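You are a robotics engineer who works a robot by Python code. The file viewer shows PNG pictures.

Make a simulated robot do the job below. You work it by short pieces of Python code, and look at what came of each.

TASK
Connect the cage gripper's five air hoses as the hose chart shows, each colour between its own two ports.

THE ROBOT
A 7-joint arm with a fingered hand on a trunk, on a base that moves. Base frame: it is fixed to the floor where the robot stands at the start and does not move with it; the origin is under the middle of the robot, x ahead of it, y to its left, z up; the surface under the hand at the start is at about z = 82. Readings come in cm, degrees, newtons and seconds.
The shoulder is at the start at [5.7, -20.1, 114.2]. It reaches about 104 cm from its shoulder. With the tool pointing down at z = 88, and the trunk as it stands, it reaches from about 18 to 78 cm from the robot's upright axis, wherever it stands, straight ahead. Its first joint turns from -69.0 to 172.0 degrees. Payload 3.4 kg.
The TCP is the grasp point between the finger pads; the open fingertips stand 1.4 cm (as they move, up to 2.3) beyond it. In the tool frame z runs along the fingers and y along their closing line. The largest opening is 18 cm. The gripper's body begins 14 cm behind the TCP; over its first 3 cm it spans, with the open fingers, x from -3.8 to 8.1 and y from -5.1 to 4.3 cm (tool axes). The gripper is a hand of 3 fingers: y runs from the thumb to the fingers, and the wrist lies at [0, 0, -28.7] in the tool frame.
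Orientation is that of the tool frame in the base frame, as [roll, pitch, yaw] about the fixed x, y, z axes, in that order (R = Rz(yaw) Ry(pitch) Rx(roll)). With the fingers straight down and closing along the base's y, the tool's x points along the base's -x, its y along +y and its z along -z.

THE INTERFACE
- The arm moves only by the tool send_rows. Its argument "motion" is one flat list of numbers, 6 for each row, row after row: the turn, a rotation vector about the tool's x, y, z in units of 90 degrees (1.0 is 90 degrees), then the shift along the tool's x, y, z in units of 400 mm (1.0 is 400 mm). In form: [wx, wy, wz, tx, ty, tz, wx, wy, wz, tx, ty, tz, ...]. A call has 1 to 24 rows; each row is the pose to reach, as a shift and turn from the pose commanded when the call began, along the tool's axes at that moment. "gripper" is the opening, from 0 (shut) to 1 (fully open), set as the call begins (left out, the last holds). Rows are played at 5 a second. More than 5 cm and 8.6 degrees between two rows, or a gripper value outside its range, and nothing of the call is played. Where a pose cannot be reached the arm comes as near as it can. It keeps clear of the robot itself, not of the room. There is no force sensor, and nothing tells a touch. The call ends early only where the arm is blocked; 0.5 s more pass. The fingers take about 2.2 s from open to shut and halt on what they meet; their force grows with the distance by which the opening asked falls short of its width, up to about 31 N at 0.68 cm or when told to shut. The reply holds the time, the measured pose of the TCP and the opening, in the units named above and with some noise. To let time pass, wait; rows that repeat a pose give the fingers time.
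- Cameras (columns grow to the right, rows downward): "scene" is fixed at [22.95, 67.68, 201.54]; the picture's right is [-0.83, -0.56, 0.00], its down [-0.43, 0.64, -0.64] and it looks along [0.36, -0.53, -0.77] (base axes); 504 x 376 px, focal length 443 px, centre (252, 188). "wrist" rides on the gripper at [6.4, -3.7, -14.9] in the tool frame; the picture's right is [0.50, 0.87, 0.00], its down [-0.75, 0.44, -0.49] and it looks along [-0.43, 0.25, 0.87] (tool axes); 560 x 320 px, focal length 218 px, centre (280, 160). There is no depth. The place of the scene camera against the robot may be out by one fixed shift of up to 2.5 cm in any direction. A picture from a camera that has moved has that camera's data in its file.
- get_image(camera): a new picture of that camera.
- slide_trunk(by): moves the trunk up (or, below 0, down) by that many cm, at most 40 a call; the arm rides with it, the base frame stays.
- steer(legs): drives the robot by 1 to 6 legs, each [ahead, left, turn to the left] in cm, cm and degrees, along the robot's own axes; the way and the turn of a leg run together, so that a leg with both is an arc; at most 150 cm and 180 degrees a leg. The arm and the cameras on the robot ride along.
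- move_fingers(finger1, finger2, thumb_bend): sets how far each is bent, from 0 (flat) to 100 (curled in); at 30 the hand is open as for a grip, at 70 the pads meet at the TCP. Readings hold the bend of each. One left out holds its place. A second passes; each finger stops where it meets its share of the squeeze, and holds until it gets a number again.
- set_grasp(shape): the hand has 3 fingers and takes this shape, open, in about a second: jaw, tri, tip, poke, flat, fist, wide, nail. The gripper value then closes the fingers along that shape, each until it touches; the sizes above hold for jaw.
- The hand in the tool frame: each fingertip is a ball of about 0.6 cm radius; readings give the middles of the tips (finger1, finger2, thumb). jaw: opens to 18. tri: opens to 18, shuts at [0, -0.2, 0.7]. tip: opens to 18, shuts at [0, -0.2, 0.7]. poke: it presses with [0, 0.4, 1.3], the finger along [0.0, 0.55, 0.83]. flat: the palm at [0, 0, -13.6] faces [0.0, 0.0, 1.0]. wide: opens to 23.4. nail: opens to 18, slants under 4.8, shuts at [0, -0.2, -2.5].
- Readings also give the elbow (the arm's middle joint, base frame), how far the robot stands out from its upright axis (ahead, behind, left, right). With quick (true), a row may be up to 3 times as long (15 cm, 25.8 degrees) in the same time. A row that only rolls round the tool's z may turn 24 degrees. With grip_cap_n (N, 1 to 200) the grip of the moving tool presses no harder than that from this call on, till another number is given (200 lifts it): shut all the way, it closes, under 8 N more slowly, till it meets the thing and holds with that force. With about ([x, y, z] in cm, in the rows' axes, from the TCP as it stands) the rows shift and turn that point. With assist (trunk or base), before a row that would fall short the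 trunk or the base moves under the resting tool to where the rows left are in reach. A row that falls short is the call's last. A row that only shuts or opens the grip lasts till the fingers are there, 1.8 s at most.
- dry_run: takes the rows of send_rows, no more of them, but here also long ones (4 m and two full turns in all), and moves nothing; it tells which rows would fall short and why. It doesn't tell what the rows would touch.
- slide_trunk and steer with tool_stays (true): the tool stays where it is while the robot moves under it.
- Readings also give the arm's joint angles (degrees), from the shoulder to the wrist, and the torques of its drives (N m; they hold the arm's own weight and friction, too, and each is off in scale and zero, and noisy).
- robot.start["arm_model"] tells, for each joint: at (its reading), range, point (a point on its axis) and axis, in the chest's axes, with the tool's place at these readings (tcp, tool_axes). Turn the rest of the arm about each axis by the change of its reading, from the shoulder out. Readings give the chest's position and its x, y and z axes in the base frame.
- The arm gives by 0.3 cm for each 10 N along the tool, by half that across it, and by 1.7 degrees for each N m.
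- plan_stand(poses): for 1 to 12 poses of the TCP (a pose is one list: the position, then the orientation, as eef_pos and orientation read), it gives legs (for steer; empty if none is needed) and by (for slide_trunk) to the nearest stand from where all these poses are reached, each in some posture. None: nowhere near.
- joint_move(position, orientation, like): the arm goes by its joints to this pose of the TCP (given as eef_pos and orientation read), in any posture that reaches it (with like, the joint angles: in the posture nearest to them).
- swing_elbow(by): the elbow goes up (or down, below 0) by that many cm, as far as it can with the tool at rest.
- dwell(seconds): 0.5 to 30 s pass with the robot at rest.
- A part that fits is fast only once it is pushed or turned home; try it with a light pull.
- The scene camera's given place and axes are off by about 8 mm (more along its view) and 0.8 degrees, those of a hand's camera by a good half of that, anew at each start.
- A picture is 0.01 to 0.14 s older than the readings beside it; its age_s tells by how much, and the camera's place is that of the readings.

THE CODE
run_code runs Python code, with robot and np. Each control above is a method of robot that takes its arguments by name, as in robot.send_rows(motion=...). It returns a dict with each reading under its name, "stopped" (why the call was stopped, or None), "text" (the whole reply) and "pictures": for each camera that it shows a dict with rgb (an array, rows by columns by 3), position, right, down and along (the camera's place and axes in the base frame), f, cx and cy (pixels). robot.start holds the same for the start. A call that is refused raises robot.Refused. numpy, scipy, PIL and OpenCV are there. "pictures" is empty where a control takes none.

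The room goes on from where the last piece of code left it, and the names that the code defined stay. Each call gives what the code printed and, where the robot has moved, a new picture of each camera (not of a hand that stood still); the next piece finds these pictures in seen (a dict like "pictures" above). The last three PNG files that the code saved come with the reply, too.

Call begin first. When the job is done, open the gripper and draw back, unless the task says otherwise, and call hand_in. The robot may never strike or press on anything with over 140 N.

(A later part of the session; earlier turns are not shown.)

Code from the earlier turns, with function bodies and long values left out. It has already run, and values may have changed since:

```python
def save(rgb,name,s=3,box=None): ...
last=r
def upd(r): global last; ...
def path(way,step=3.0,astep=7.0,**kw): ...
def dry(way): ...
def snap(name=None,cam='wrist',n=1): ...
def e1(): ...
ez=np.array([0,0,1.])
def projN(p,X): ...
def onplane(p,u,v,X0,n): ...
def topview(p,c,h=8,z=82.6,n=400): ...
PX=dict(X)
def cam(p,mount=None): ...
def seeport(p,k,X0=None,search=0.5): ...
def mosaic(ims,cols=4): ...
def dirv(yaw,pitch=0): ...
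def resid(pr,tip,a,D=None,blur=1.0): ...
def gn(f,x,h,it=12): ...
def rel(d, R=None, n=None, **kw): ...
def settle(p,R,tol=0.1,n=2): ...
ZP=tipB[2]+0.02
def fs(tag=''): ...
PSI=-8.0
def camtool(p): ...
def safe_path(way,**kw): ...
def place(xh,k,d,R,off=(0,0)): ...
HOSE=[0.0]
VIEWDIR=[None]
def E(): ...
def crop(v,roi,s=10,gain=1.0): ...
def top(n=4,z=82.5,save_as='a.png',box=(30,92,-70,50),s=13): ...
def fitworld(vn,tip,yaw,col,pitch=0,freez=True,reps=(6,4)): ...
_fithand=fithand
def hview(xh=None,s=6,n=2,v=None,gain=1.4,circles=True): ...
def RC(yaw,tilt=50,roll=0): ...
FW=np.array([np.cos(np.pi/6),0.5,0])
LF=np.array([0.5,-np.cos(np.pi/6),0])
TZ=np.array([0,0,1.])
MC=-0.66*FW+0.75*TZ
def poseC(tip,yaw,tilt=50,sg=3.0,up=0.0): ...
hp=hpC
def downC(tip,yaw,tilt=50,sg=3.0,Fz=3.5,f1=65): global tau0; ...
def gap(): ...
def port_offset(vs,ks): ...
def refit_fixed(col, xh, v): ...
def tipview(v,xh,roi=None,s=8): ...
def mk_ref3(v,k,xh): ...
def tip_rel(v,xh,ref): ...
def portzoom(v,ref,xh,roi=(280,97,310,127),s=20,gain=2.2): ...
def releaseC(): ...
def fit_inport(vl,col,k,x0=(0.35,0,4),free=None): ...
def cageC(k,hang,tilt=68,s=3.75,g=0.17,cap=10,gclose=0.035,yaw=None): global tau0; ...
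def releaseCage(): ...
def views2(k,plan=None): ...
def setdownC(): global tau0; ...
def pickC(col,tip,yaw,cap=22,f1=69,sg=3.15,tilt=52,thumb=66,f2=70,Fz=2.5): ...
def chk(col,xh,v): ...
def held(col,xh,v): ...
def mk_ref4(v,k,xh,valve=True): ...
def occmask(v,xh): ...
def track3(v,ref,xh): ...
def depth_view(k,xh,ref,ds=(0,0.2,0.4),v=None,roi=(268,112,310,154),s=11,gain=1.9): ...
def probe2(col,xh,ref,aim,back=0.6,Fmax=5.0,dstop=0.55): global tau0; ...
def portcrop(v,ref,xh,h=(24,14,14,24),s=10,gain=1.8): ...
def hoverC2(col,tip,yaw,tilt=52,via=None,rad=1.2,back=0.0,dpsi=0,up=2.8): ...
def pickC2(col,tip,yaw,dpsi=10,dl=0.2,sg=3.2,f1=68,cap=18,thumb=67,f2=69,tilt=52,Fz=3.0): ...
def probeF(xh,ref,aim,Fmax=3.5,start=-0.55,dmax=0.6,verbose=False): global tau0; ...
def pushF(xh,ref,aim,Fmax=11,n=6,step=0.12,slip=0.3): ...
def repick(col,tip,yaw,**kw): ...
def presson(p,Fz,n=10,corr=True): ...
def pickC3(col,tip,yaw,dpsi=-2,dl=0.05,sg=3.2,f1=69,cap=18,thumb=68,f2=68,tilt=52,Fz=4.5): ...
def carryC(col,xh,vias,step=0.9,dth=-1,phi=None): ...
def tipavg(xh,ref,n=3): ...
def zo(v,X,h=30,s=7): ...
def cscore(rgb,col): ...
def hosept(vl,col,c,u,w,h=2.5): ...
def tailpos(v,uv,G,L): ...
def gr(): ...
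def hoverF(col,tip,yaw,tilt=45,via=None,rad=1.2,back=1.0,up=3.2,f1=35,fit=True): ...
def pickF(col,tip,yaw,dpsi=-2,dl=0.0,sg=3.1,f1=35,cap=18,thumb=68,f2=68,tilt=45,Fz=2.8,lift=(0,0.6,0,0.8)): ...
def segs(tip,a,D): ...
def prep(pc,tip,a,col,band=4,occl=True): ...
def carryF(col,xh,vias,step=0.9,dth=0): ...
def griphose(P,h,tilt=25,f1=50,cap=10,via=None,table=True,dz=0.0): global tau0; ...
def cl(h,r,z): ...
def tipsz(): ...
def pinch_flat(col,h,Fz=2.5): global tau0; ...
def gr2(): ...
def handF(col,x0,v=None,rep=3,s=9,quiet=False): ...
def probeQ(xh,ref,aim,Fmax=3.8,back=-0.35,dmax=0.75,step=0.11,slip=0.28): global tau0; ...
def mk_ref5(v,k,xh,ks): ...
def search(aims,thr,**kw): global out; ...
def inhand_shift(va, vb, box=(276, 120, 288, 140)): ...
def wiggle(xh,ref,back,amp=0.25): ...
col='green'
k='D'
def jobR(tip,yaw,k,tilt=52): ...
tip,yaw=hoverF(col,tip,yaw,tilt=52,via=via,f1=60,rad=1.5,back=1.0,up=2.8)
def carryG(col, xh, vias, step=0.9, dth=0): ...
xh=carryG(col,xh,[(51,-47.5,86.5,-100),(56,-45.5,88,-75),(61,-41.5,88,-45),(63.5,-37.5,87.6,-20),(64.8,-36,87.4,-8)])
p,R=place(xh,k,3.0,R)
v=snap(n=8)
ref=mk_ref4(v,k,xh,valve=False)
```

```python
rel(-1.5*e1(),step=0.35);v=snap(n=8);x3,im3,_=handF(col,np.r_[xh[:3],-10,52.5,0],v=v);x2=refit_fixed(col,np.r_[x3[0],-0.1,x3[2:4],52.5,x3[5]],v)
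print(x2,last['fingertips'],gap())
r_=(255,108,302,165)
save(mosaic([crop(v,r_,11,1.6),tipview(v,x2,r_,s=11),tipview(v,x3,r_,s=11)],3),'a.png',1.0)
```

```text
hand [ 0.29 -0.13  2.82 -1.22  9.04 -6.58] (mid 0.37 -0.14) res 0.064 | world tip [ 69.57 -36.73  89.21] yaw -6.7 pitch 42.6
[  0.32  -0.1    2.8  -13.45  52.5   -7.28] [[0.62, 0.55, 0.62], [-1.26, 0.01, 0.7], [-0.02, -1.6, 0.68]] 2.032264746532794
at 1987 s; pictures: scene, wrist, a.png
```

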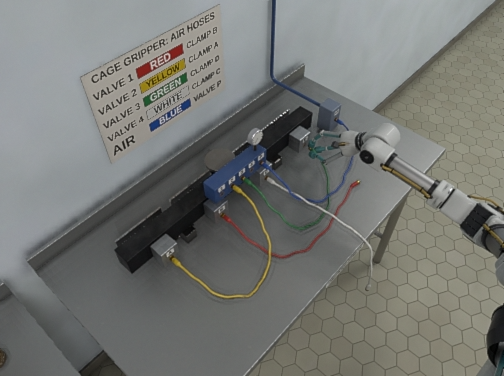

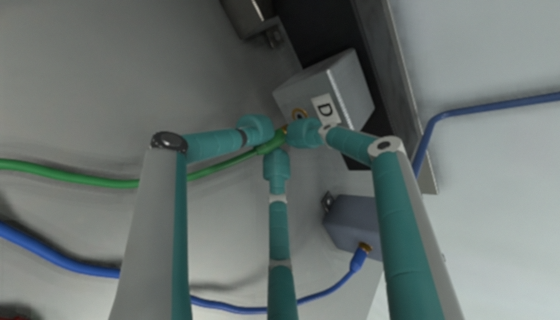

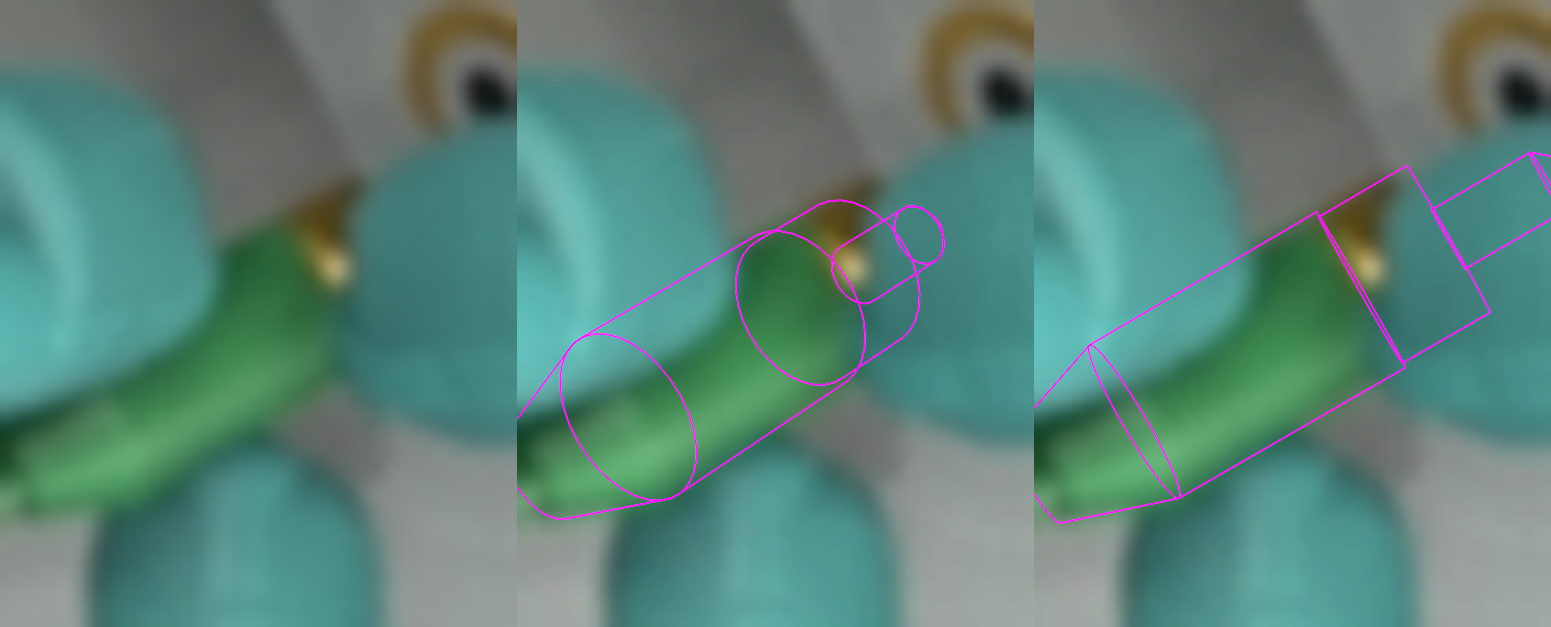

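```python
def scanphi(col,x0,v,phis=(30,36,42,48,54)):
    T=np.array(v['tips']);m=(T[2]+T[1])/2-MC;fits=[]
    for ph in phis:
        u0=m@(FW*np.sin(np.radians(ph))-TZ*np.cos(np.radians(ph)));x=np.r_[x0[0],u0+0.05,x0[2],x0[3],ph,x0[5]]
        for r in range(2): x,sd=_fithand(v,col,x,[m@LF-0.08,u0+0.05,x[2],x[3],ph],[0.1,0.03,0.5,20,0.05])
        fits.append(x)
    pc=camtool(v);VIEWDIR[0]=np.array([0,0,1.])-pc['position'];VIEWDIR[0]/=np.linalg.norm(VIEWDIR[0])
    xm=fits[len(fits)//2];HOSE[0]=xm[5];pr=prep(pc,*hp(xm),col,band=6)
    for x in fits:
        HOSE[0]=x[5];print(x,'res %.4f'%resid(pr,*hp(x)).std())
    HOSE[0]=0;VIEWDIR[0]=None
    return fits
fits=scanphi(col,x2,v)
r_=(248,108,302,165)
save(mosaic([tipview(v,x,r_,s=8) for x in fits[1:]],4),'a.png',1.0)
```

```text
[ 0.33 -0.06  2.71 -9.33 30.   -3.32] res 0.0666
[  0.33  -0.09   2.72 -10.6   36.    -4.93] res 0.0663
[  0.33  -0.11   2.74 -12.03  42.    -5.39] res 0.0658
[  0.31  -0.14   2.79 -12.83  48.    -7.  ] res 0.0659
[  0.3   -0.15   2.87 -13.57  54.    -8.12] res 0.0682
at 1987 s; pictures: a.png
```

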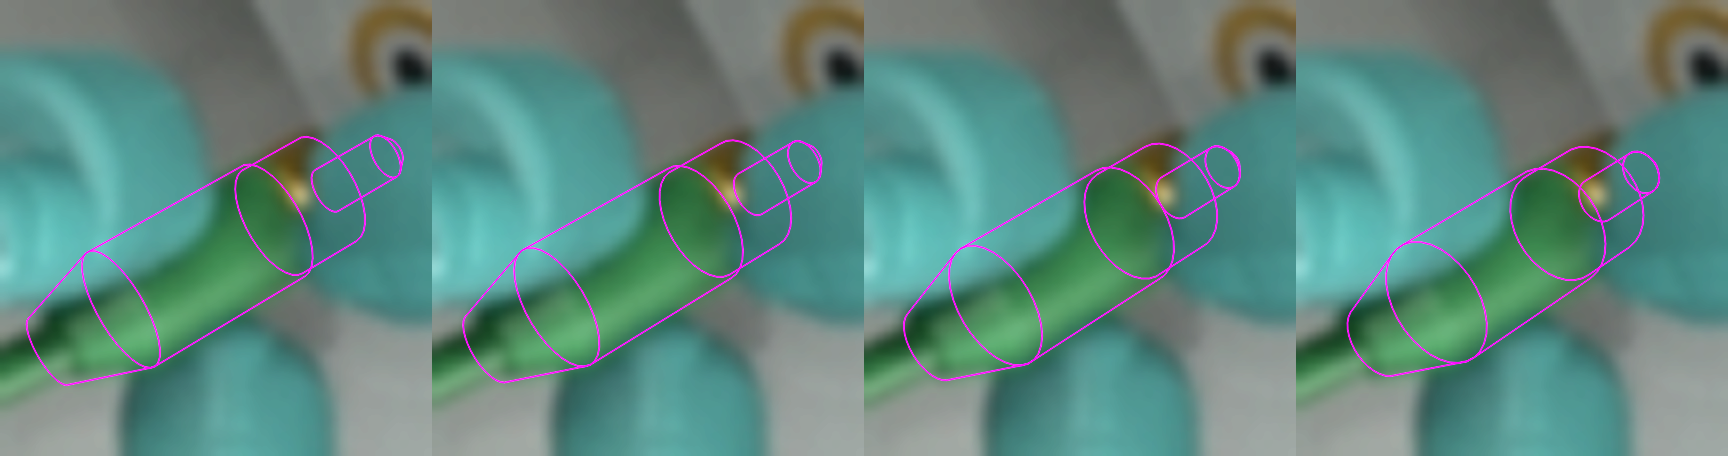

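```python
xh=fits[2]
R=RC(-15-xh[3],50);M=np.array([61.5,-35.0,85.5]);path([(M-R@MC,R)],step=0.7,astep=3)
setdownC();rel([0,0,2],step=0.7)
upd(robot.move_fingers(finger1=45,finger2=58,thumb_bend=58))
obs_=[]
for dp,R in [((-5,0,3),RC(PSI,52)),((-5,2,2),RC(PSI-25,60)),((-6,-1,5),RC(PSI+15,35)),((-5,0,1.5),RC(PSI,72))]:
    safe_path([(PX[k]+E().T@np.array(dp),R)],step=1.3,astep=4.5)
    for j in range(3):
        vv=snap(n=2);s=seeport(vv,k,search=0.6)
        if s and s['cost']<0.45 and s['teal']<0.05: obs_.append((cam(vv),s['uv']))
    print(s and (s['off'],s['cost'],s['teal']))
T,r=gn(lambda T:np.concatenate([projN(c,PX[k]+T)-uv for c,uv in obs_]),np.zeros(3),[.03]*3);print('D offset',E()@T,r.std(),len(obs_))
top()
```

```text
(array([-0.09,  0.15]), np.float64(0.08497393991166373), np.float64(0.0))
(array([-0.26, -0.04]), np.float64(0.10970172289324644), np.float64(0.0))
(array([-0.07,  0.07]), np.float64(0.12598369612786003), np.float64(0.0))
(array([-0.04,  0.08]), np.float64(0.05356909029787546), np.float64(0.0))
D offset [-0.11 -0.04  0.17] 0.45530569467719356 12
at 2006 s; pictures: scene, wrist, a.png
```

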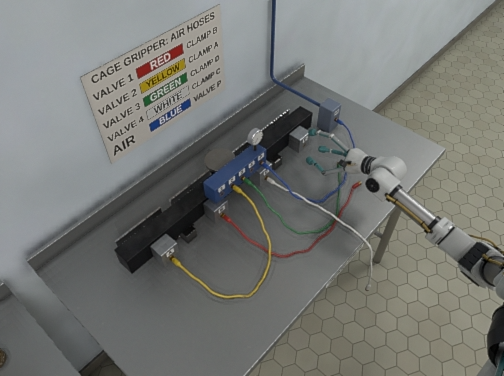

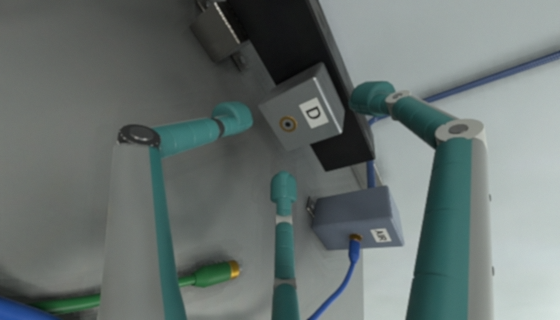

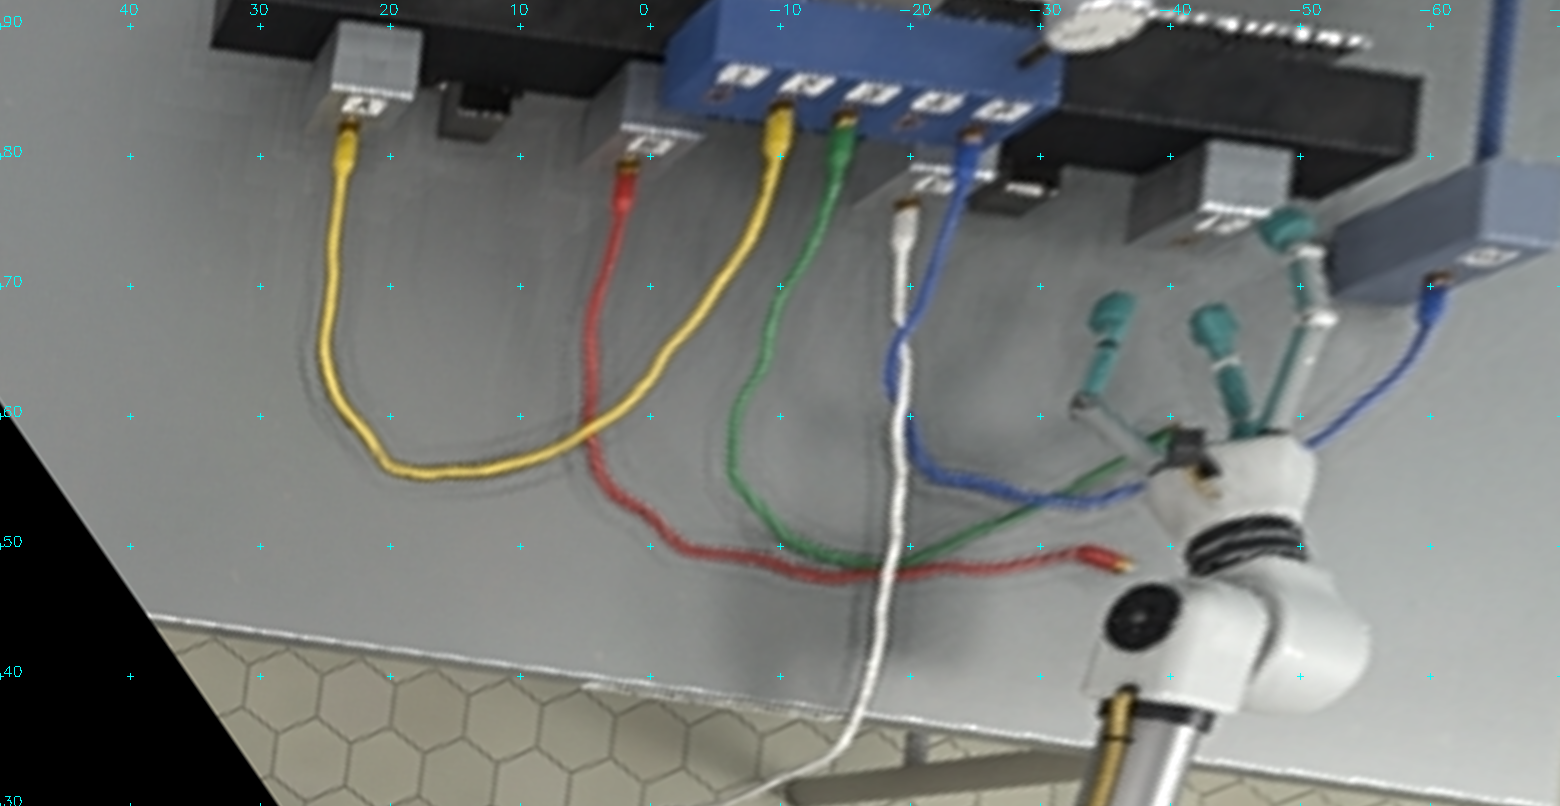

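```python
PXD0=PX['D'].copy();PX['D']=PX['D']+T
vv=snap(n=2);tp_=onplane(cam(vv),240,268,np.array([0,0,ZP]),ez);tl_=onplane(cam(vv),195,277,np.array([0,0,ZP]),ez);print(tp_,tl_)
yaw=np.degrees(np.arctan2(*(tp_-tl_)[1::-1]));tip=tp_+0.5*dirv(yaw);print(tip,yaw)
tip,yaw=hoverF(col,tip,yaw,tilt=52,via=[(np.array([62,-38,94.]),RC(-25,55))],f1=60,rad=1.2,back=1.0,up=2.8)
v1=snap(n=2);save(np.clip(topview(cam(v1),(58,-42),h=8,n=560)*1.3,0,255),'a.png',1.0)
```

```text
[ 59.39 -41.12  82.7 ] [ 57.36 -37.36  82.7 ]
[ 59.63 -41.56  82.7 ] -61.638667469141666
plug [ 59.43 -41.34  82.69 -60.42   1.18] score 0.29 from guess [-0.2   0.22 -0.  ]
at 2013 s; pictures: scene, wrist, b.png, a.png
```

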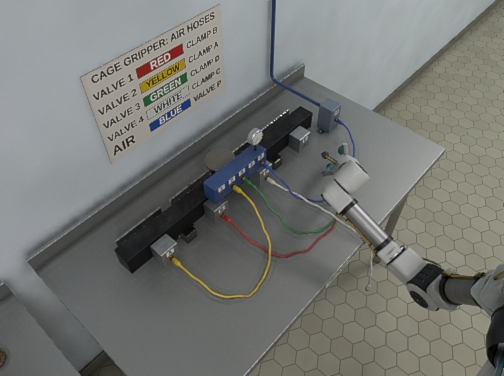

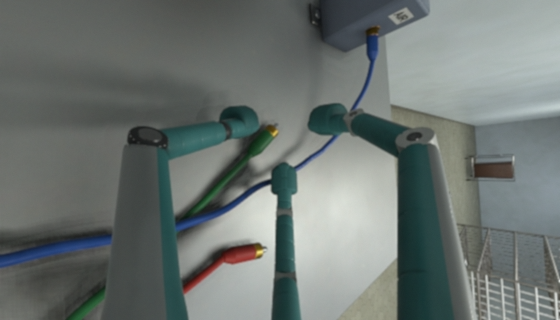

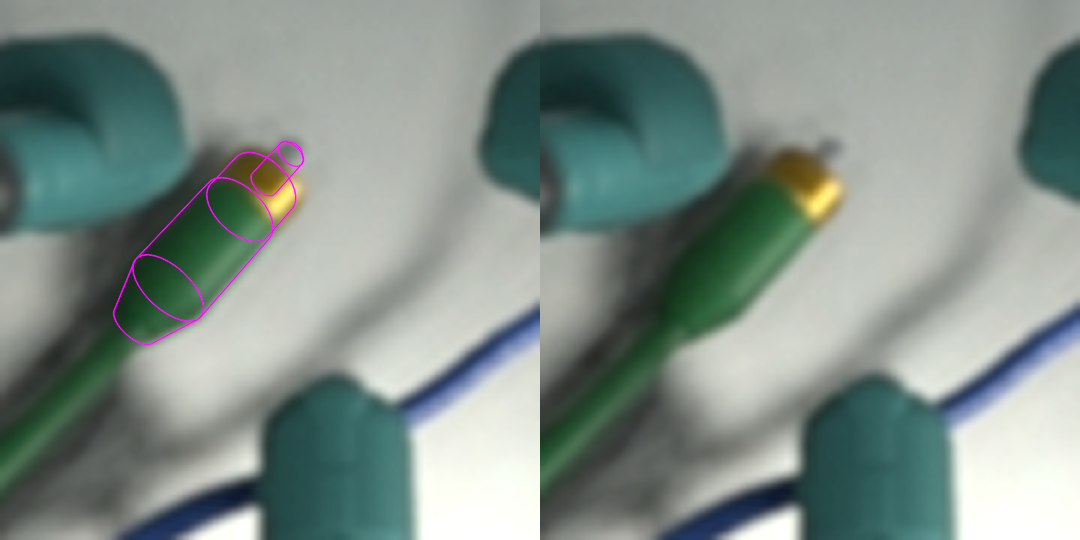

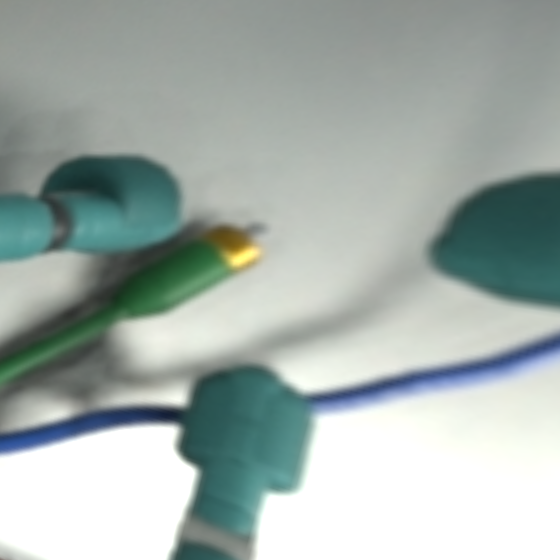

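```python
upd(robot.move_fingers(finger1=69,finger2=69,thumb_bend=69))
R=RC(-60,25);M3=np.array([0,0,0.72]);at=lambda x,y,z:(np.array([x,y,z])-R@M3,R)
safe_path([at(58.2,-44.6,87.5)],step=1,astep=3.5);settle(*at(58.2,-44.6,87.5),tol=0.2,n=1)
path([at(58.2,-44.6,83.1)],step=0.6);print(settle(*at(58.2,-44.6,83.1),tol=0.15,n=1),tipsz());ims=[gr()]
path([at(54.5,-44,83.1),at(51.5,-42.5,83.1)],step=0.4);ims.append(gr())
path([at(54.5,-43.5,83.1)],step=0.4);ims.append(gr())
path([at(56,-43.8,83.1),at(56.5,-44,87.5)],step=0.6)
tip,yaw=hoverF(col,tip,yaw,tilt=52,f1=60,rad=0.9,back=1.0,up=2.8)
v1=snap(n=2);save(mosaic(ims+[np.clip(topview(cam(v1),(58,-42),h=8,n=456)*1.3,0,255).astype(np.uint8)],4),'a.png',1.0)
```

```text
[-0.09  0.01 -0.01] [83.51 82.92 82.96]
plug [ 58.83 -41.06  82.7  -72.31   0.  ] score 0.97 from guess [-0.6   0.29  0.  ]
at 2034 s; pictures: scene, wrist, b.png, a.png
```

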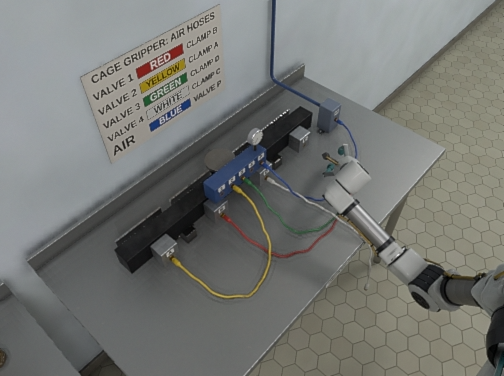

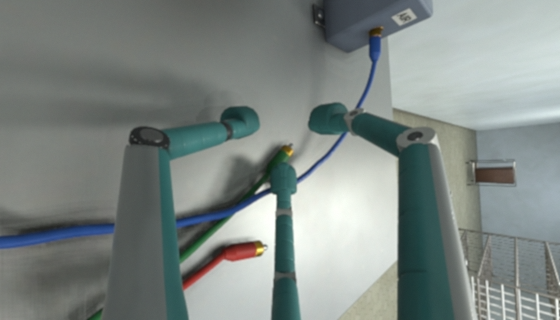

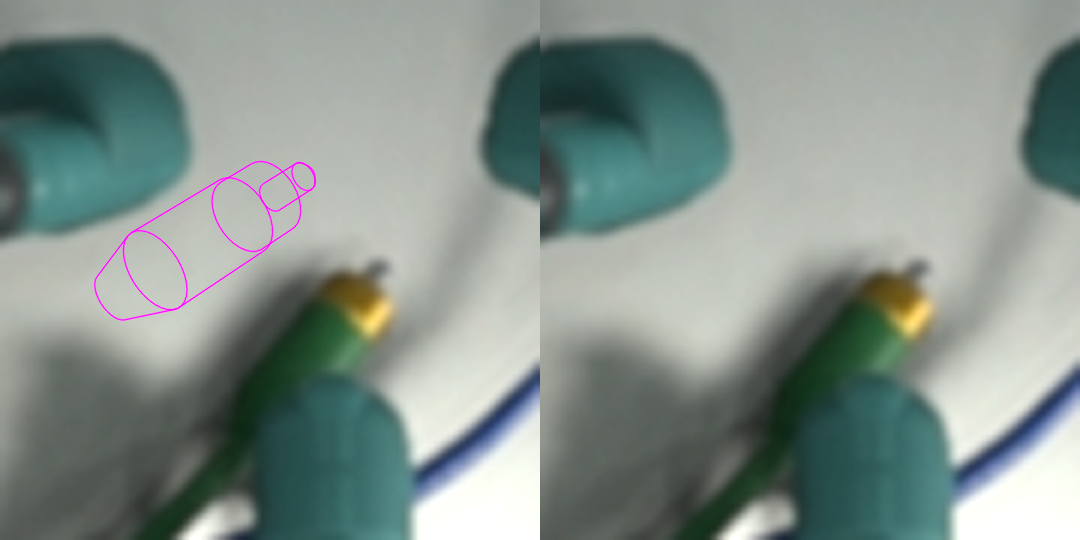

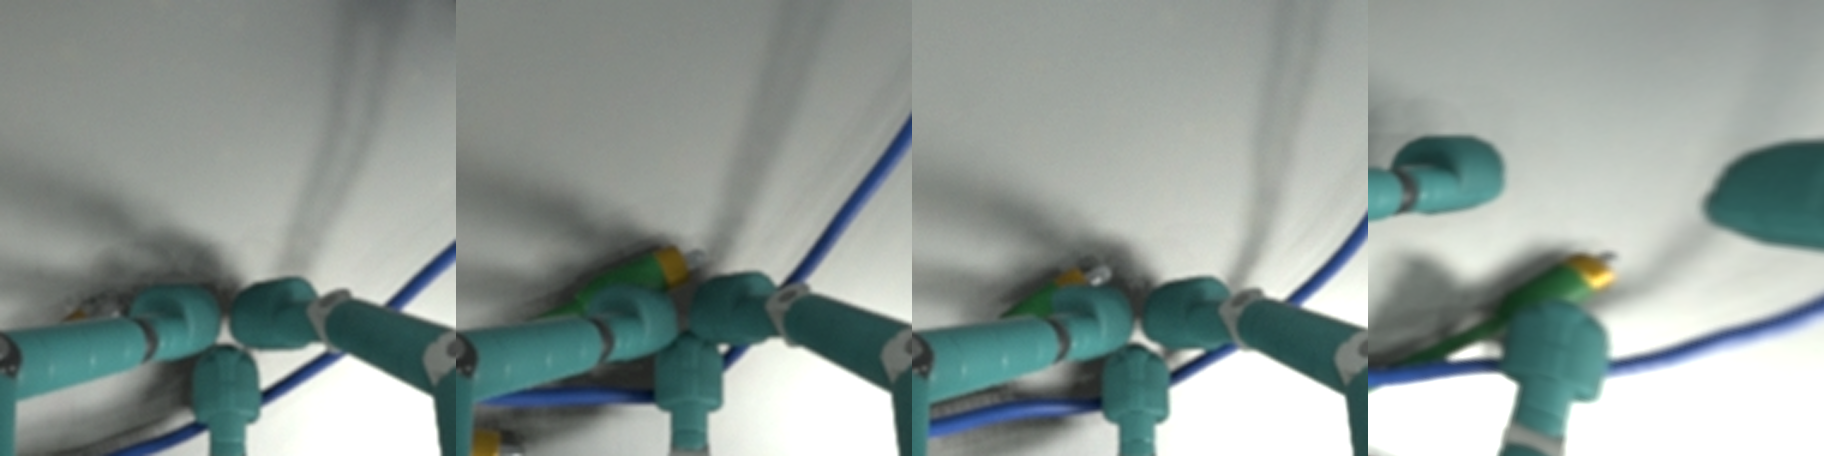

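```python
tip,yaw=hoverF(col,np.array([57.0,-42.4,ZP]),-62,tilt=25,f1=55,rad=0.9,back=0.5,up=2.8)
def pickloose(col,tip,yaw,tilt=25,f1=55,sg=2.7,cap=12):
    upd(robot.send_rows(motion=[0]*6,grip_cap_n=cap))
    downC(tip,yaw,tilt,sg,Fz=2.5,f1=f1);ims=[hview()]
    upd(robot.move_fingers(thumb_bend=68,finger2=68));upd(robot.dwell(seconds=0.5));fs();ims.append(hview())
    rel([0,0,0.8],step=0.3);fs();print(gap());ims.append(hview());save(mosaic(ims,3),'a.png',1)
pickloose(col,tip,yaw)
```

```text
plug [ 56.98 -42.46  82.7  -59.03   0.21] score 0.20 from guess [-0.02 -0.06  0.  ]
tips z [84.93 82.83 82.82] F [-2.  -0.1  2.5] off (fwd,left) [ 0.03 -0.05] [[3.55, 2.01, 0.7], [-1.54, 0.8, 0.7], [-0.02, -1.81, 0.69]]
 [55.76, -40.59, 83.83] [55.0, 67.0, 68.0] [[3.55, 2.01, 0.7], [-1.13, 0.83, 0.83], [-0.05, -1.12, 0.79]] 3.16 F [-1.66 -1.08  2.74]
 [55.8, -40.56, 84.47] [55.0, 67.0, 67.0] [[3.55, 2.01, 0.7], [-1.22, 0.63, 0.74], [-0.05, -1.12, 0.79]] 3.17 F [-0.12 -0.97 -1.18]
2.105682787126304
at 2051 s; pictures: scene, wrist, b.png, a.png
```

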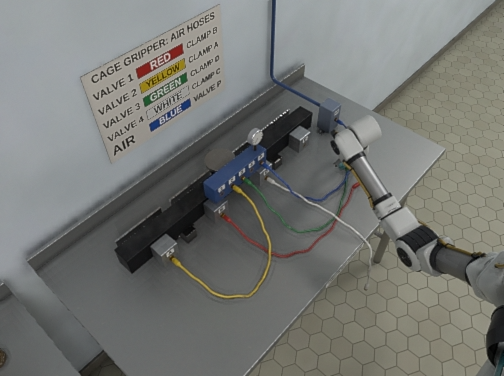

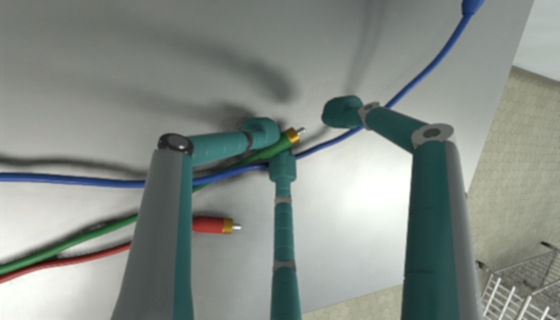

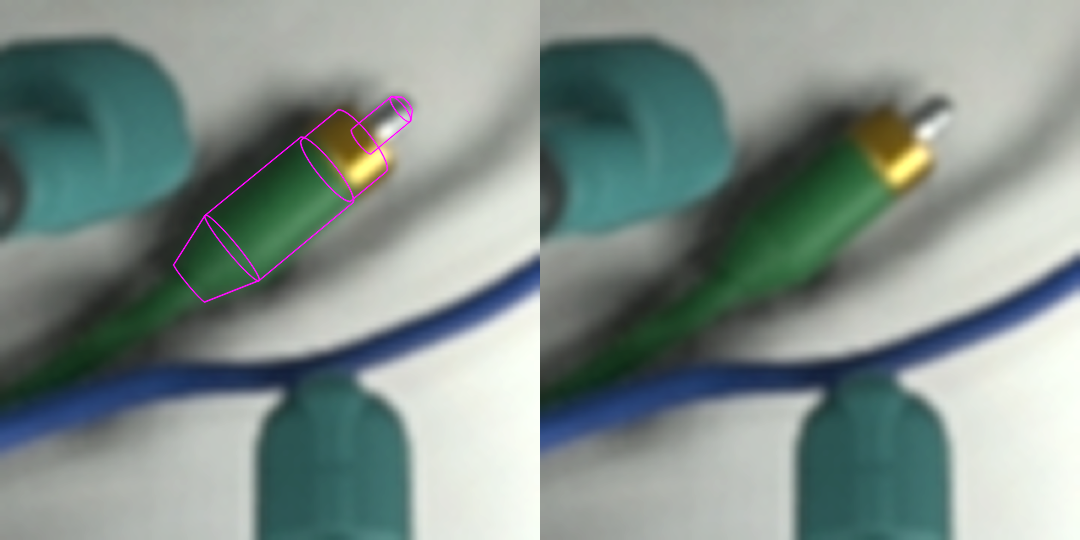

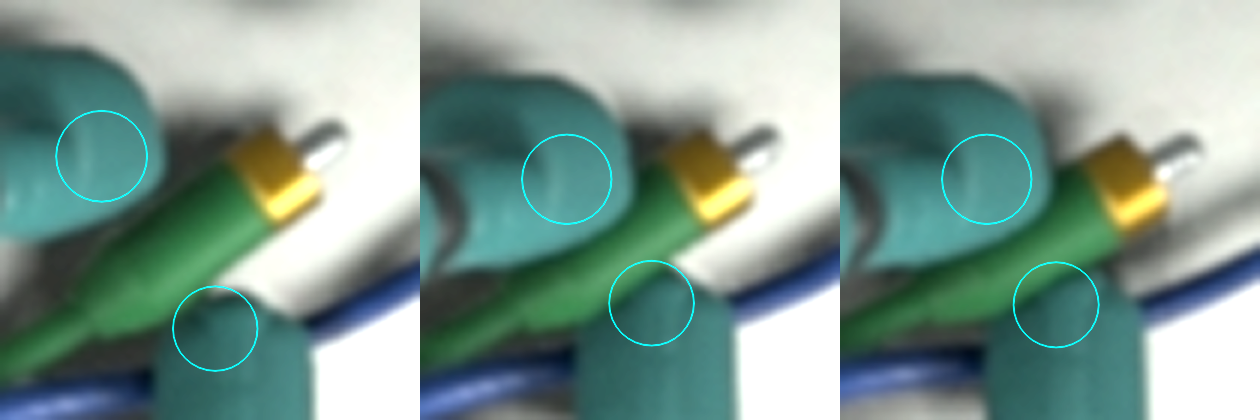

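```python
def atM(x,y,z,h,t): R=RC(h,t);return (np.array([x,y,z],float)-R@MC,R)
path([atM(60,-39.5,83.7,-45,25),atM(64.5,-35,83.7,-22,25)],step=0.6,astep=3);print(gap())
path([atM(64.5,-32.5,83.7,-12,25)],step=0.6,astep=3);upd(robot.dwell(seconds=1.5))
path([atM(63.5,-38,83.6,-30,25),atM(62.3,-40.5,83.4,-42,25)],step=0.6,astep=3);print(gap());ims=[gr()]
rel([0,0,-0.45],step=0.3);upd(robot.move_fingers(finger2=63,thumb_bend=63));ims.append(gr())
rel([0,0,3.5],step=0.6);v1=snap(n=3)
save(mosaic(ims+[np.clip(topview(cam(v1),(60,-42),h=8,n=456)*1.3,0,255).astype(np.uint8)],4),'a.png',1.0)
```

```text
1.8015826375717547
1.9030501832584448
at 2067 s; pictures: scene, wrist, a.png
```

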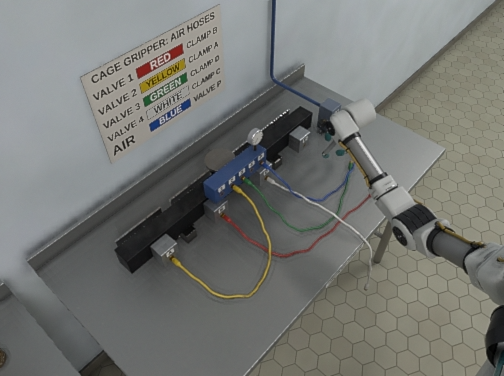

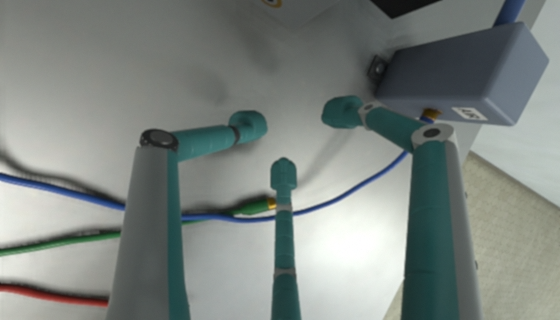

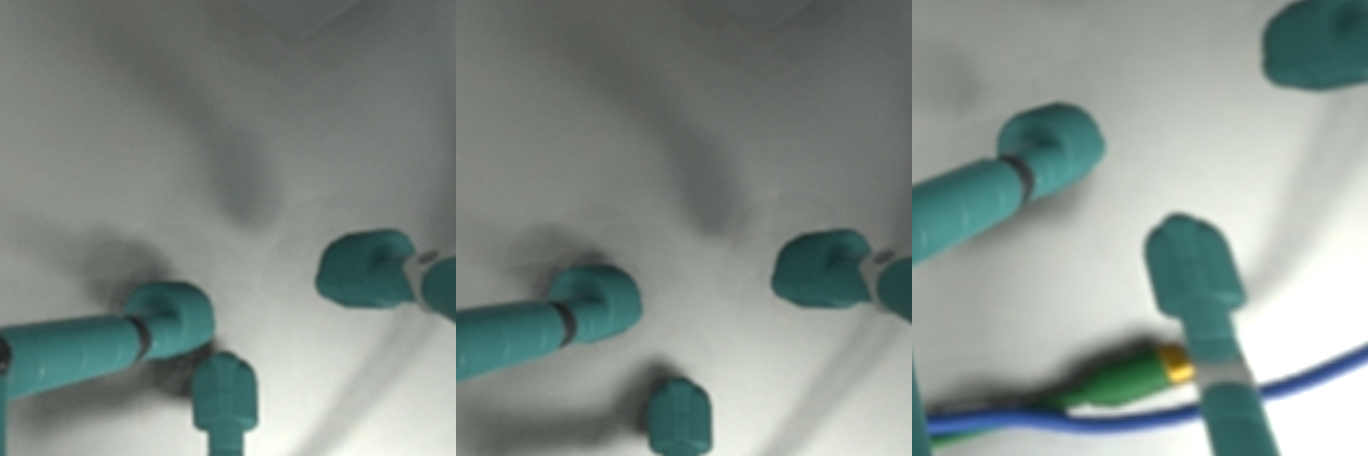

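```python
x,s=fitworld([v1],np.array([55.7,-44.6,ZP]),-72,col,freez=False);print(x,s)
upd(robot.move_fingers(finger1=69,finger2=69,thumb_bend=69))
R=RC(-95,22);at=lambda x,y,z:(np.array([x,y,z])-R@M3,R)
safe_path([at(58.6,-41.5,87.5)],step=1,astep=3.5);settle(*at(58.6,-41.5,87.5),tol=0.2,n=1)
path([at(58.6,-41.5,83.0)],step=0.6);print(settle(*at(58.6,-41.5,83.0),tol=0.12,n=1),tipsz());ims=[gr()]
path([at(54,-42,83.0)],step=0.35);ims.append(gr())
path([at(51,-43,83.0)],step=0.35);ims.append(gr())
path([at(51.3,-43,85.0),at(52,-43,88.5)],step=0.35)
upd(robot.move_fingers(finger1=55,finger2=58,thumb_bend=58))
v1=snap(n=2);save(mosaic(ims+[np.clip(topview(cam(v1),(52,-43),h=8,n=456)*1.1,0,255).astype(np.uint8)],4),'a.png',1.0)
```

```text
[ 55.65 -44.29  82.69 -71.11   0.95] 0.07569108486353698
[-0.02 -0.03  0.06] [83.42 82.93 82.91]
at 2088 s; pictures: scene, wrist, a.png
```

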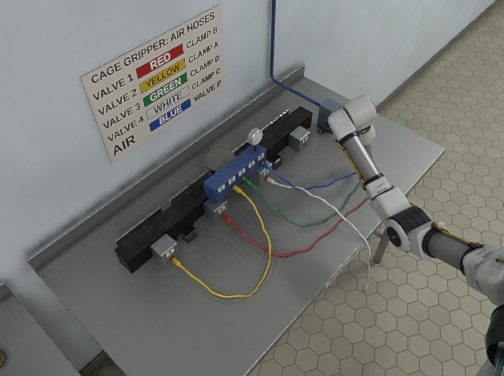

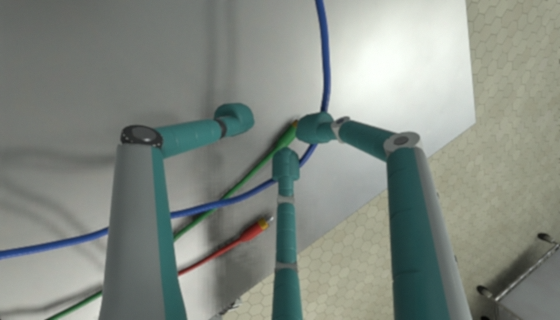

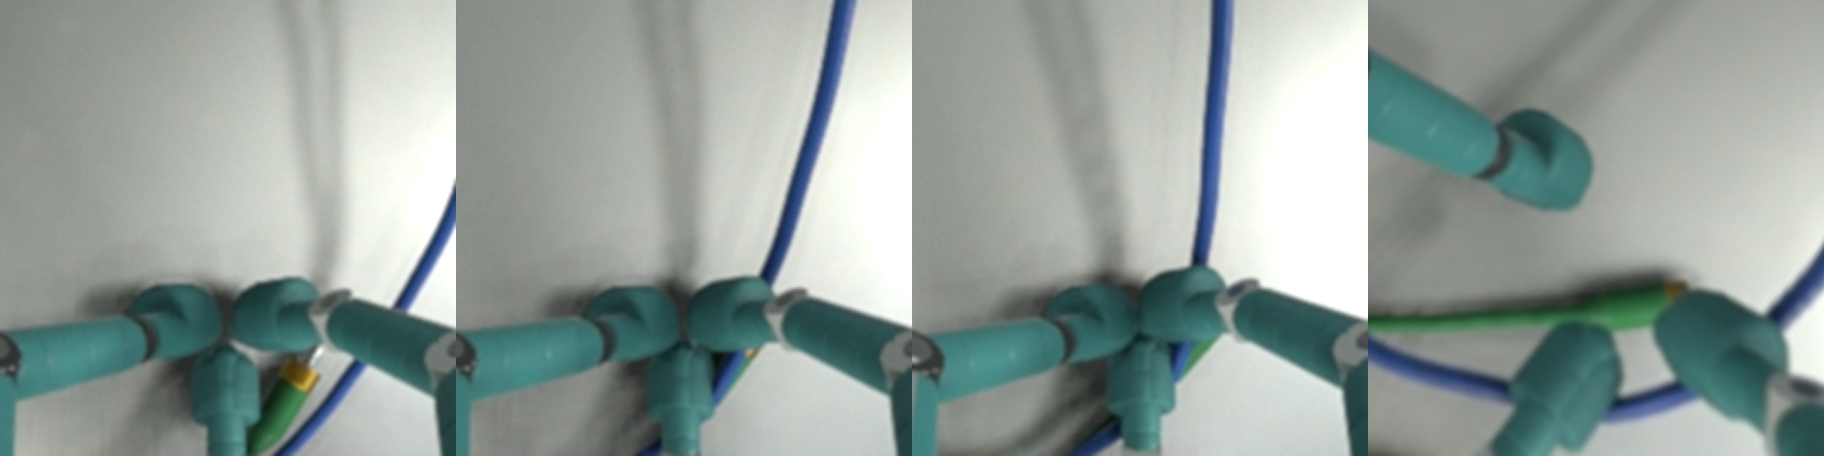

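```python
print(last['bend'],last['fingertips'],last['eef_pos'])
rel([5,0,-1.5],step=0.5);print(last['bend'],last['fingertips']);v1=snap()
save(np.clip(v1['rgb']*1.2,0,255),'a.png',2.2)
```

```text
[66.0, 69.0, 58.0] [[1.44, 0.97, 0.51], [-0.83, 0.68, 0.42], [-0.01, -3.34, 0.71]] [51.78, -42.59, 88.93]
[55.0, 57.0, 57.0] [[3.39, 1.95, 0.78], [-3.14, 1.8, 0.6], [0.04, -3.58, 0.68]]
at 2091 s; pictures: scene, wrist, a.png
```

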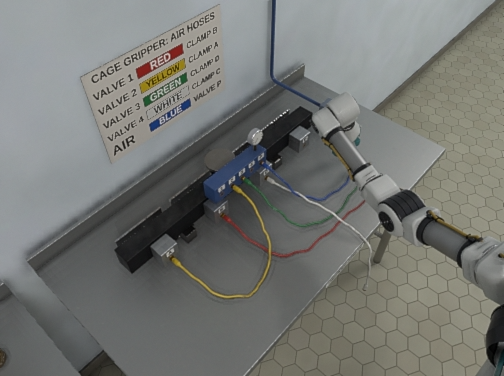

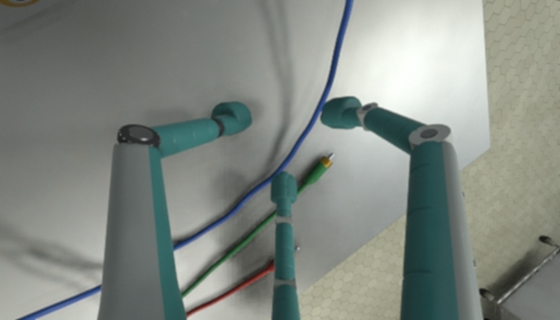

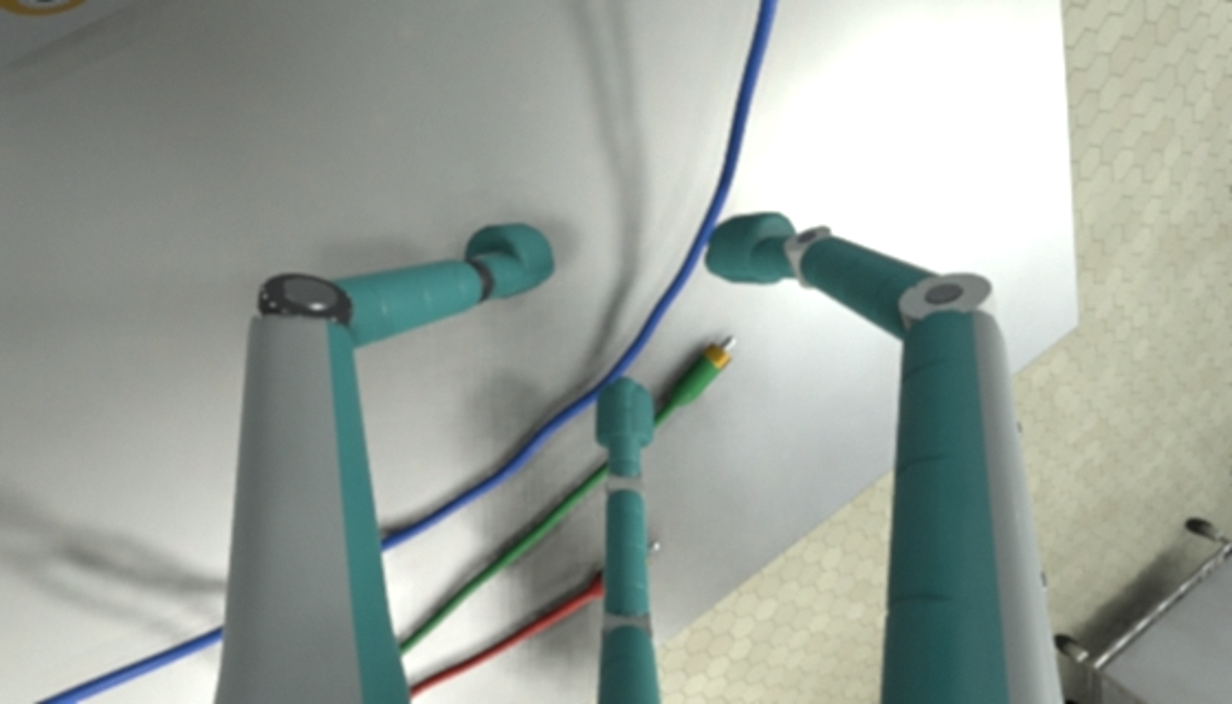

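```python
vv=snap(n=2);tp_=onplane(cam(vv),333,154,np.array([0,0,ZP]),ez);tl_=onplane(cam(vv),305,185,np.array([0,0,ZP]),ez)
yaw=np.degrees(np.arctan2(*(tp_-tl_)[1::-1]));tip=tp_.copy();print(tip,yaw)
rel([0,0,6],step=1.2);safe_path([(np.array([54,-48,97.]),RC(-40,45))],step=1.5,astep=4.5);va=snap(n=3)
safe_path([(np.array([58,-22,102.]),RC(-15,45))],step=2,astep=4.5);vb=snap(n=3)
def zo(v,X,h=22,s=9):
    u=projN(cam(v),X).astype(int);r=(max(u[0]-h,0),max(u[1]-h,0),u[0]+h,u[1]+h);return crop(v,r,s,1.5)
save(mosaic([zo(va,PX['AIR']-1.5*e1()),zo(vb,PX['P']-1.5*e1()),zo(vb,PX['C']-1.5*e1()),zo(vb,PX['3']-1.5*e1())],4),'b.png',1)
top()
```

```text
[ 49.87 -46.84  82.7 ] -82.3458192425423
at 2100 s; pictures: scene, wrist, a.png
```

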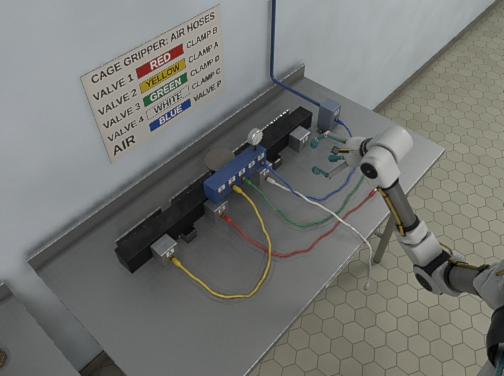

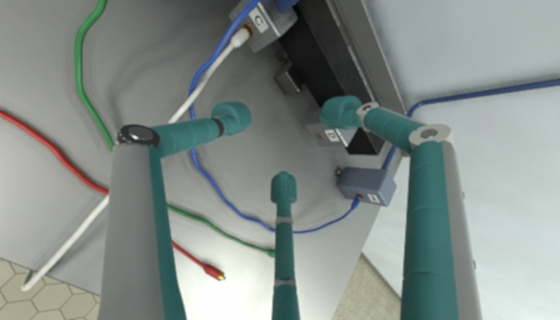

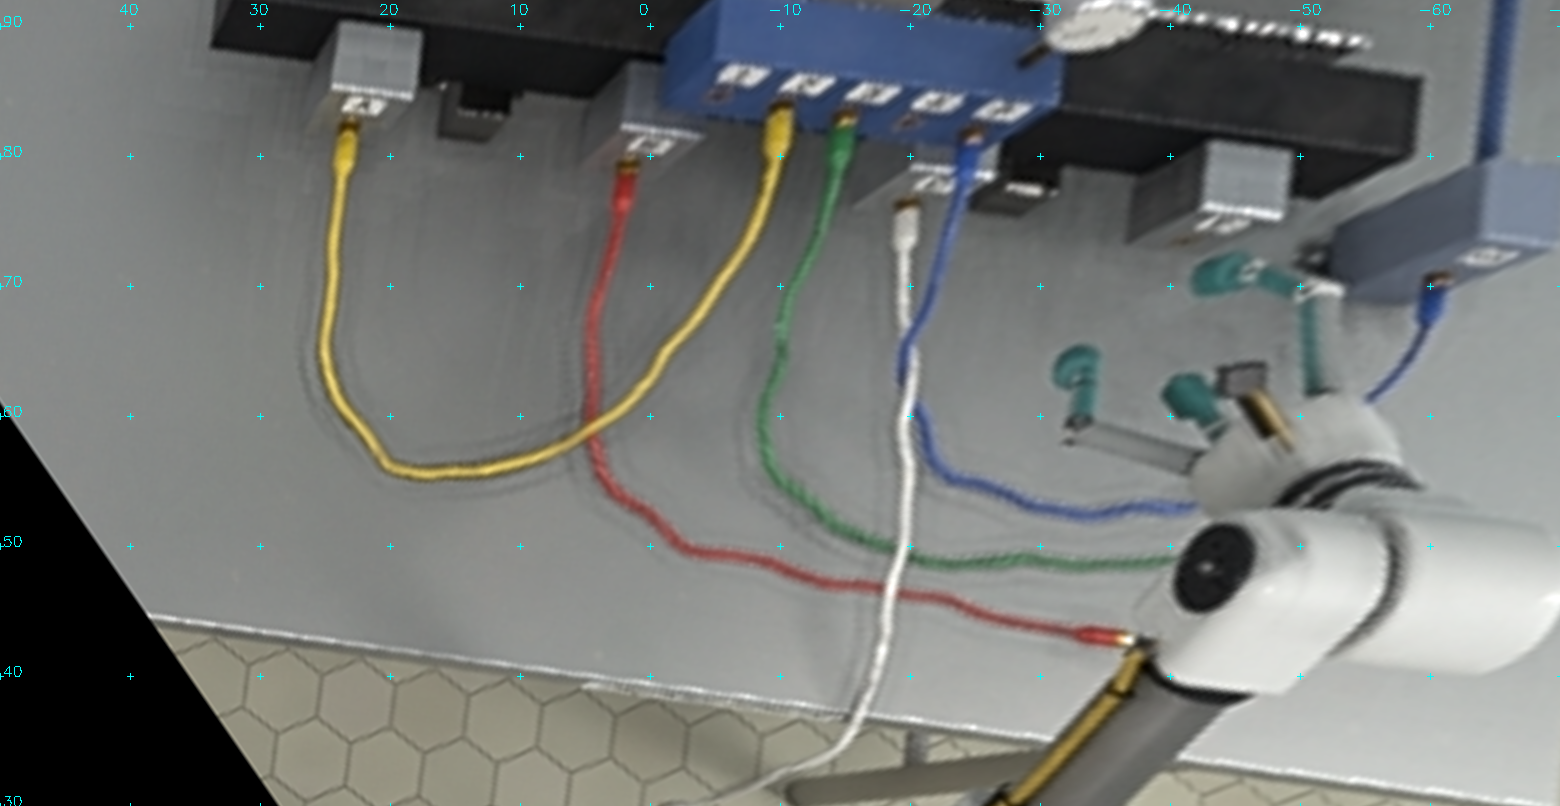

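```python
tip,yaw=hoverF(col,tip,yaw,tilt=52,via=[(np.array([52,-38,96.]),RC(-60,52))],f1=60,rad=1.2,back=1.0,up=2.8)
v1=snap(n=2);save(np.clip(topview(cam(v1),(50,-44),h=7,n=490)*1.1,0,255),'a.png',1.0)
for y in (-39,-41,-43): print(hosept([va,vb,v1],'blue',[53,y,83],[1,0,0],[0,0,1],h=2))
```

```text
plug [ 49.72 -46.88  82.69 -84.13   0.22] score 0.33 from guess [-0.14 -0.04 -0.  ]
(array([ 51., -39.,  81.]), np.float64(0.0))
(array([ 51., -41.,  81.]), np.float64(0.0))
(array([ 51., -43.,  81.]), np.float64(0.0))
at 2108 s; pictures: scene, wrist, b.png, a.png
```

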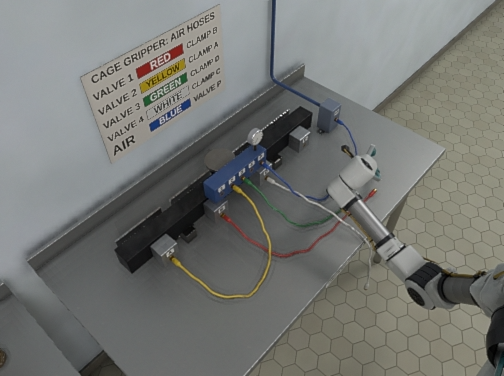

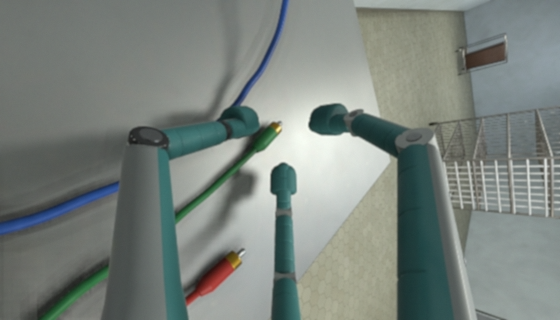

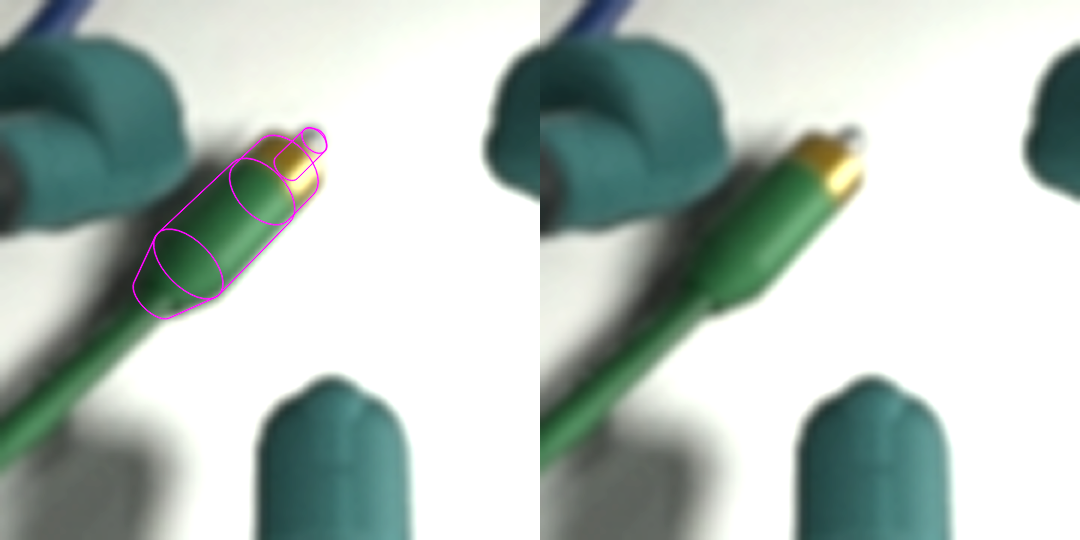

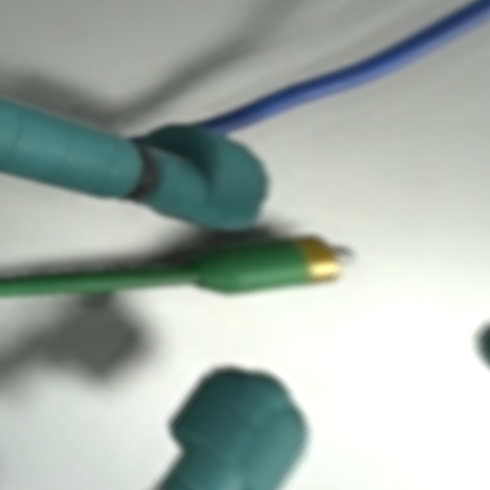

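```python
xh=pickC2(col,tip,yaw,dpsi=-2,dl=0.0,f1=69,sg=3.3,f2=68,thumb=68,Fz=3.0)
```

```text
tips z [84.03 82.68 82.6 ] F [ 1.8 -1.4  3.1] off (fwd,left) [ 0.01 -0.02] [[0.76, 0.5, 0.77], [-1.62, 0.9, 0.56], [0.02, -1.87, 0.72]]
 [49.3, -43.44, 83.74] [69.0, 68.0, 66.0] [[0.76, 0.5, 0.77], [-1.03, 0.47, 0.71], [-0.01, -1.55, 0.71]] 0.61 F [ 0.66 -1.77  1.16]
 [49.34, -43.47, 84.3] [69.0, 68.0, 66.0] [[0.76, 0.5, 0.77], [-1.28, 0.14, 0.63], [-0.01, -1.55, 0.71]] 0.61 F [ 0.02  0.61 -1.04]
 [49.27, -43.58, 85.01] [69.0, 68.0, 66.0] [[0.76, 0.5, 0.77], [-1.28, 0.14, 0.63], [-0.01, -1.55, 0.71]] 0.61 F [ 0.1   0.56 -0.95]
hand [ 0.12 -0.1   3.53 -6.21 59.01 -2.08] (mid 0.29 -0.14) res 0.092 | world tip [ 49.49 -47.18  83.44] yaw -88.4 pitch -6.6
gap 2.12 [0.006, 0.006]
at 2122 s; pictures: scene, wrist, a.png
```

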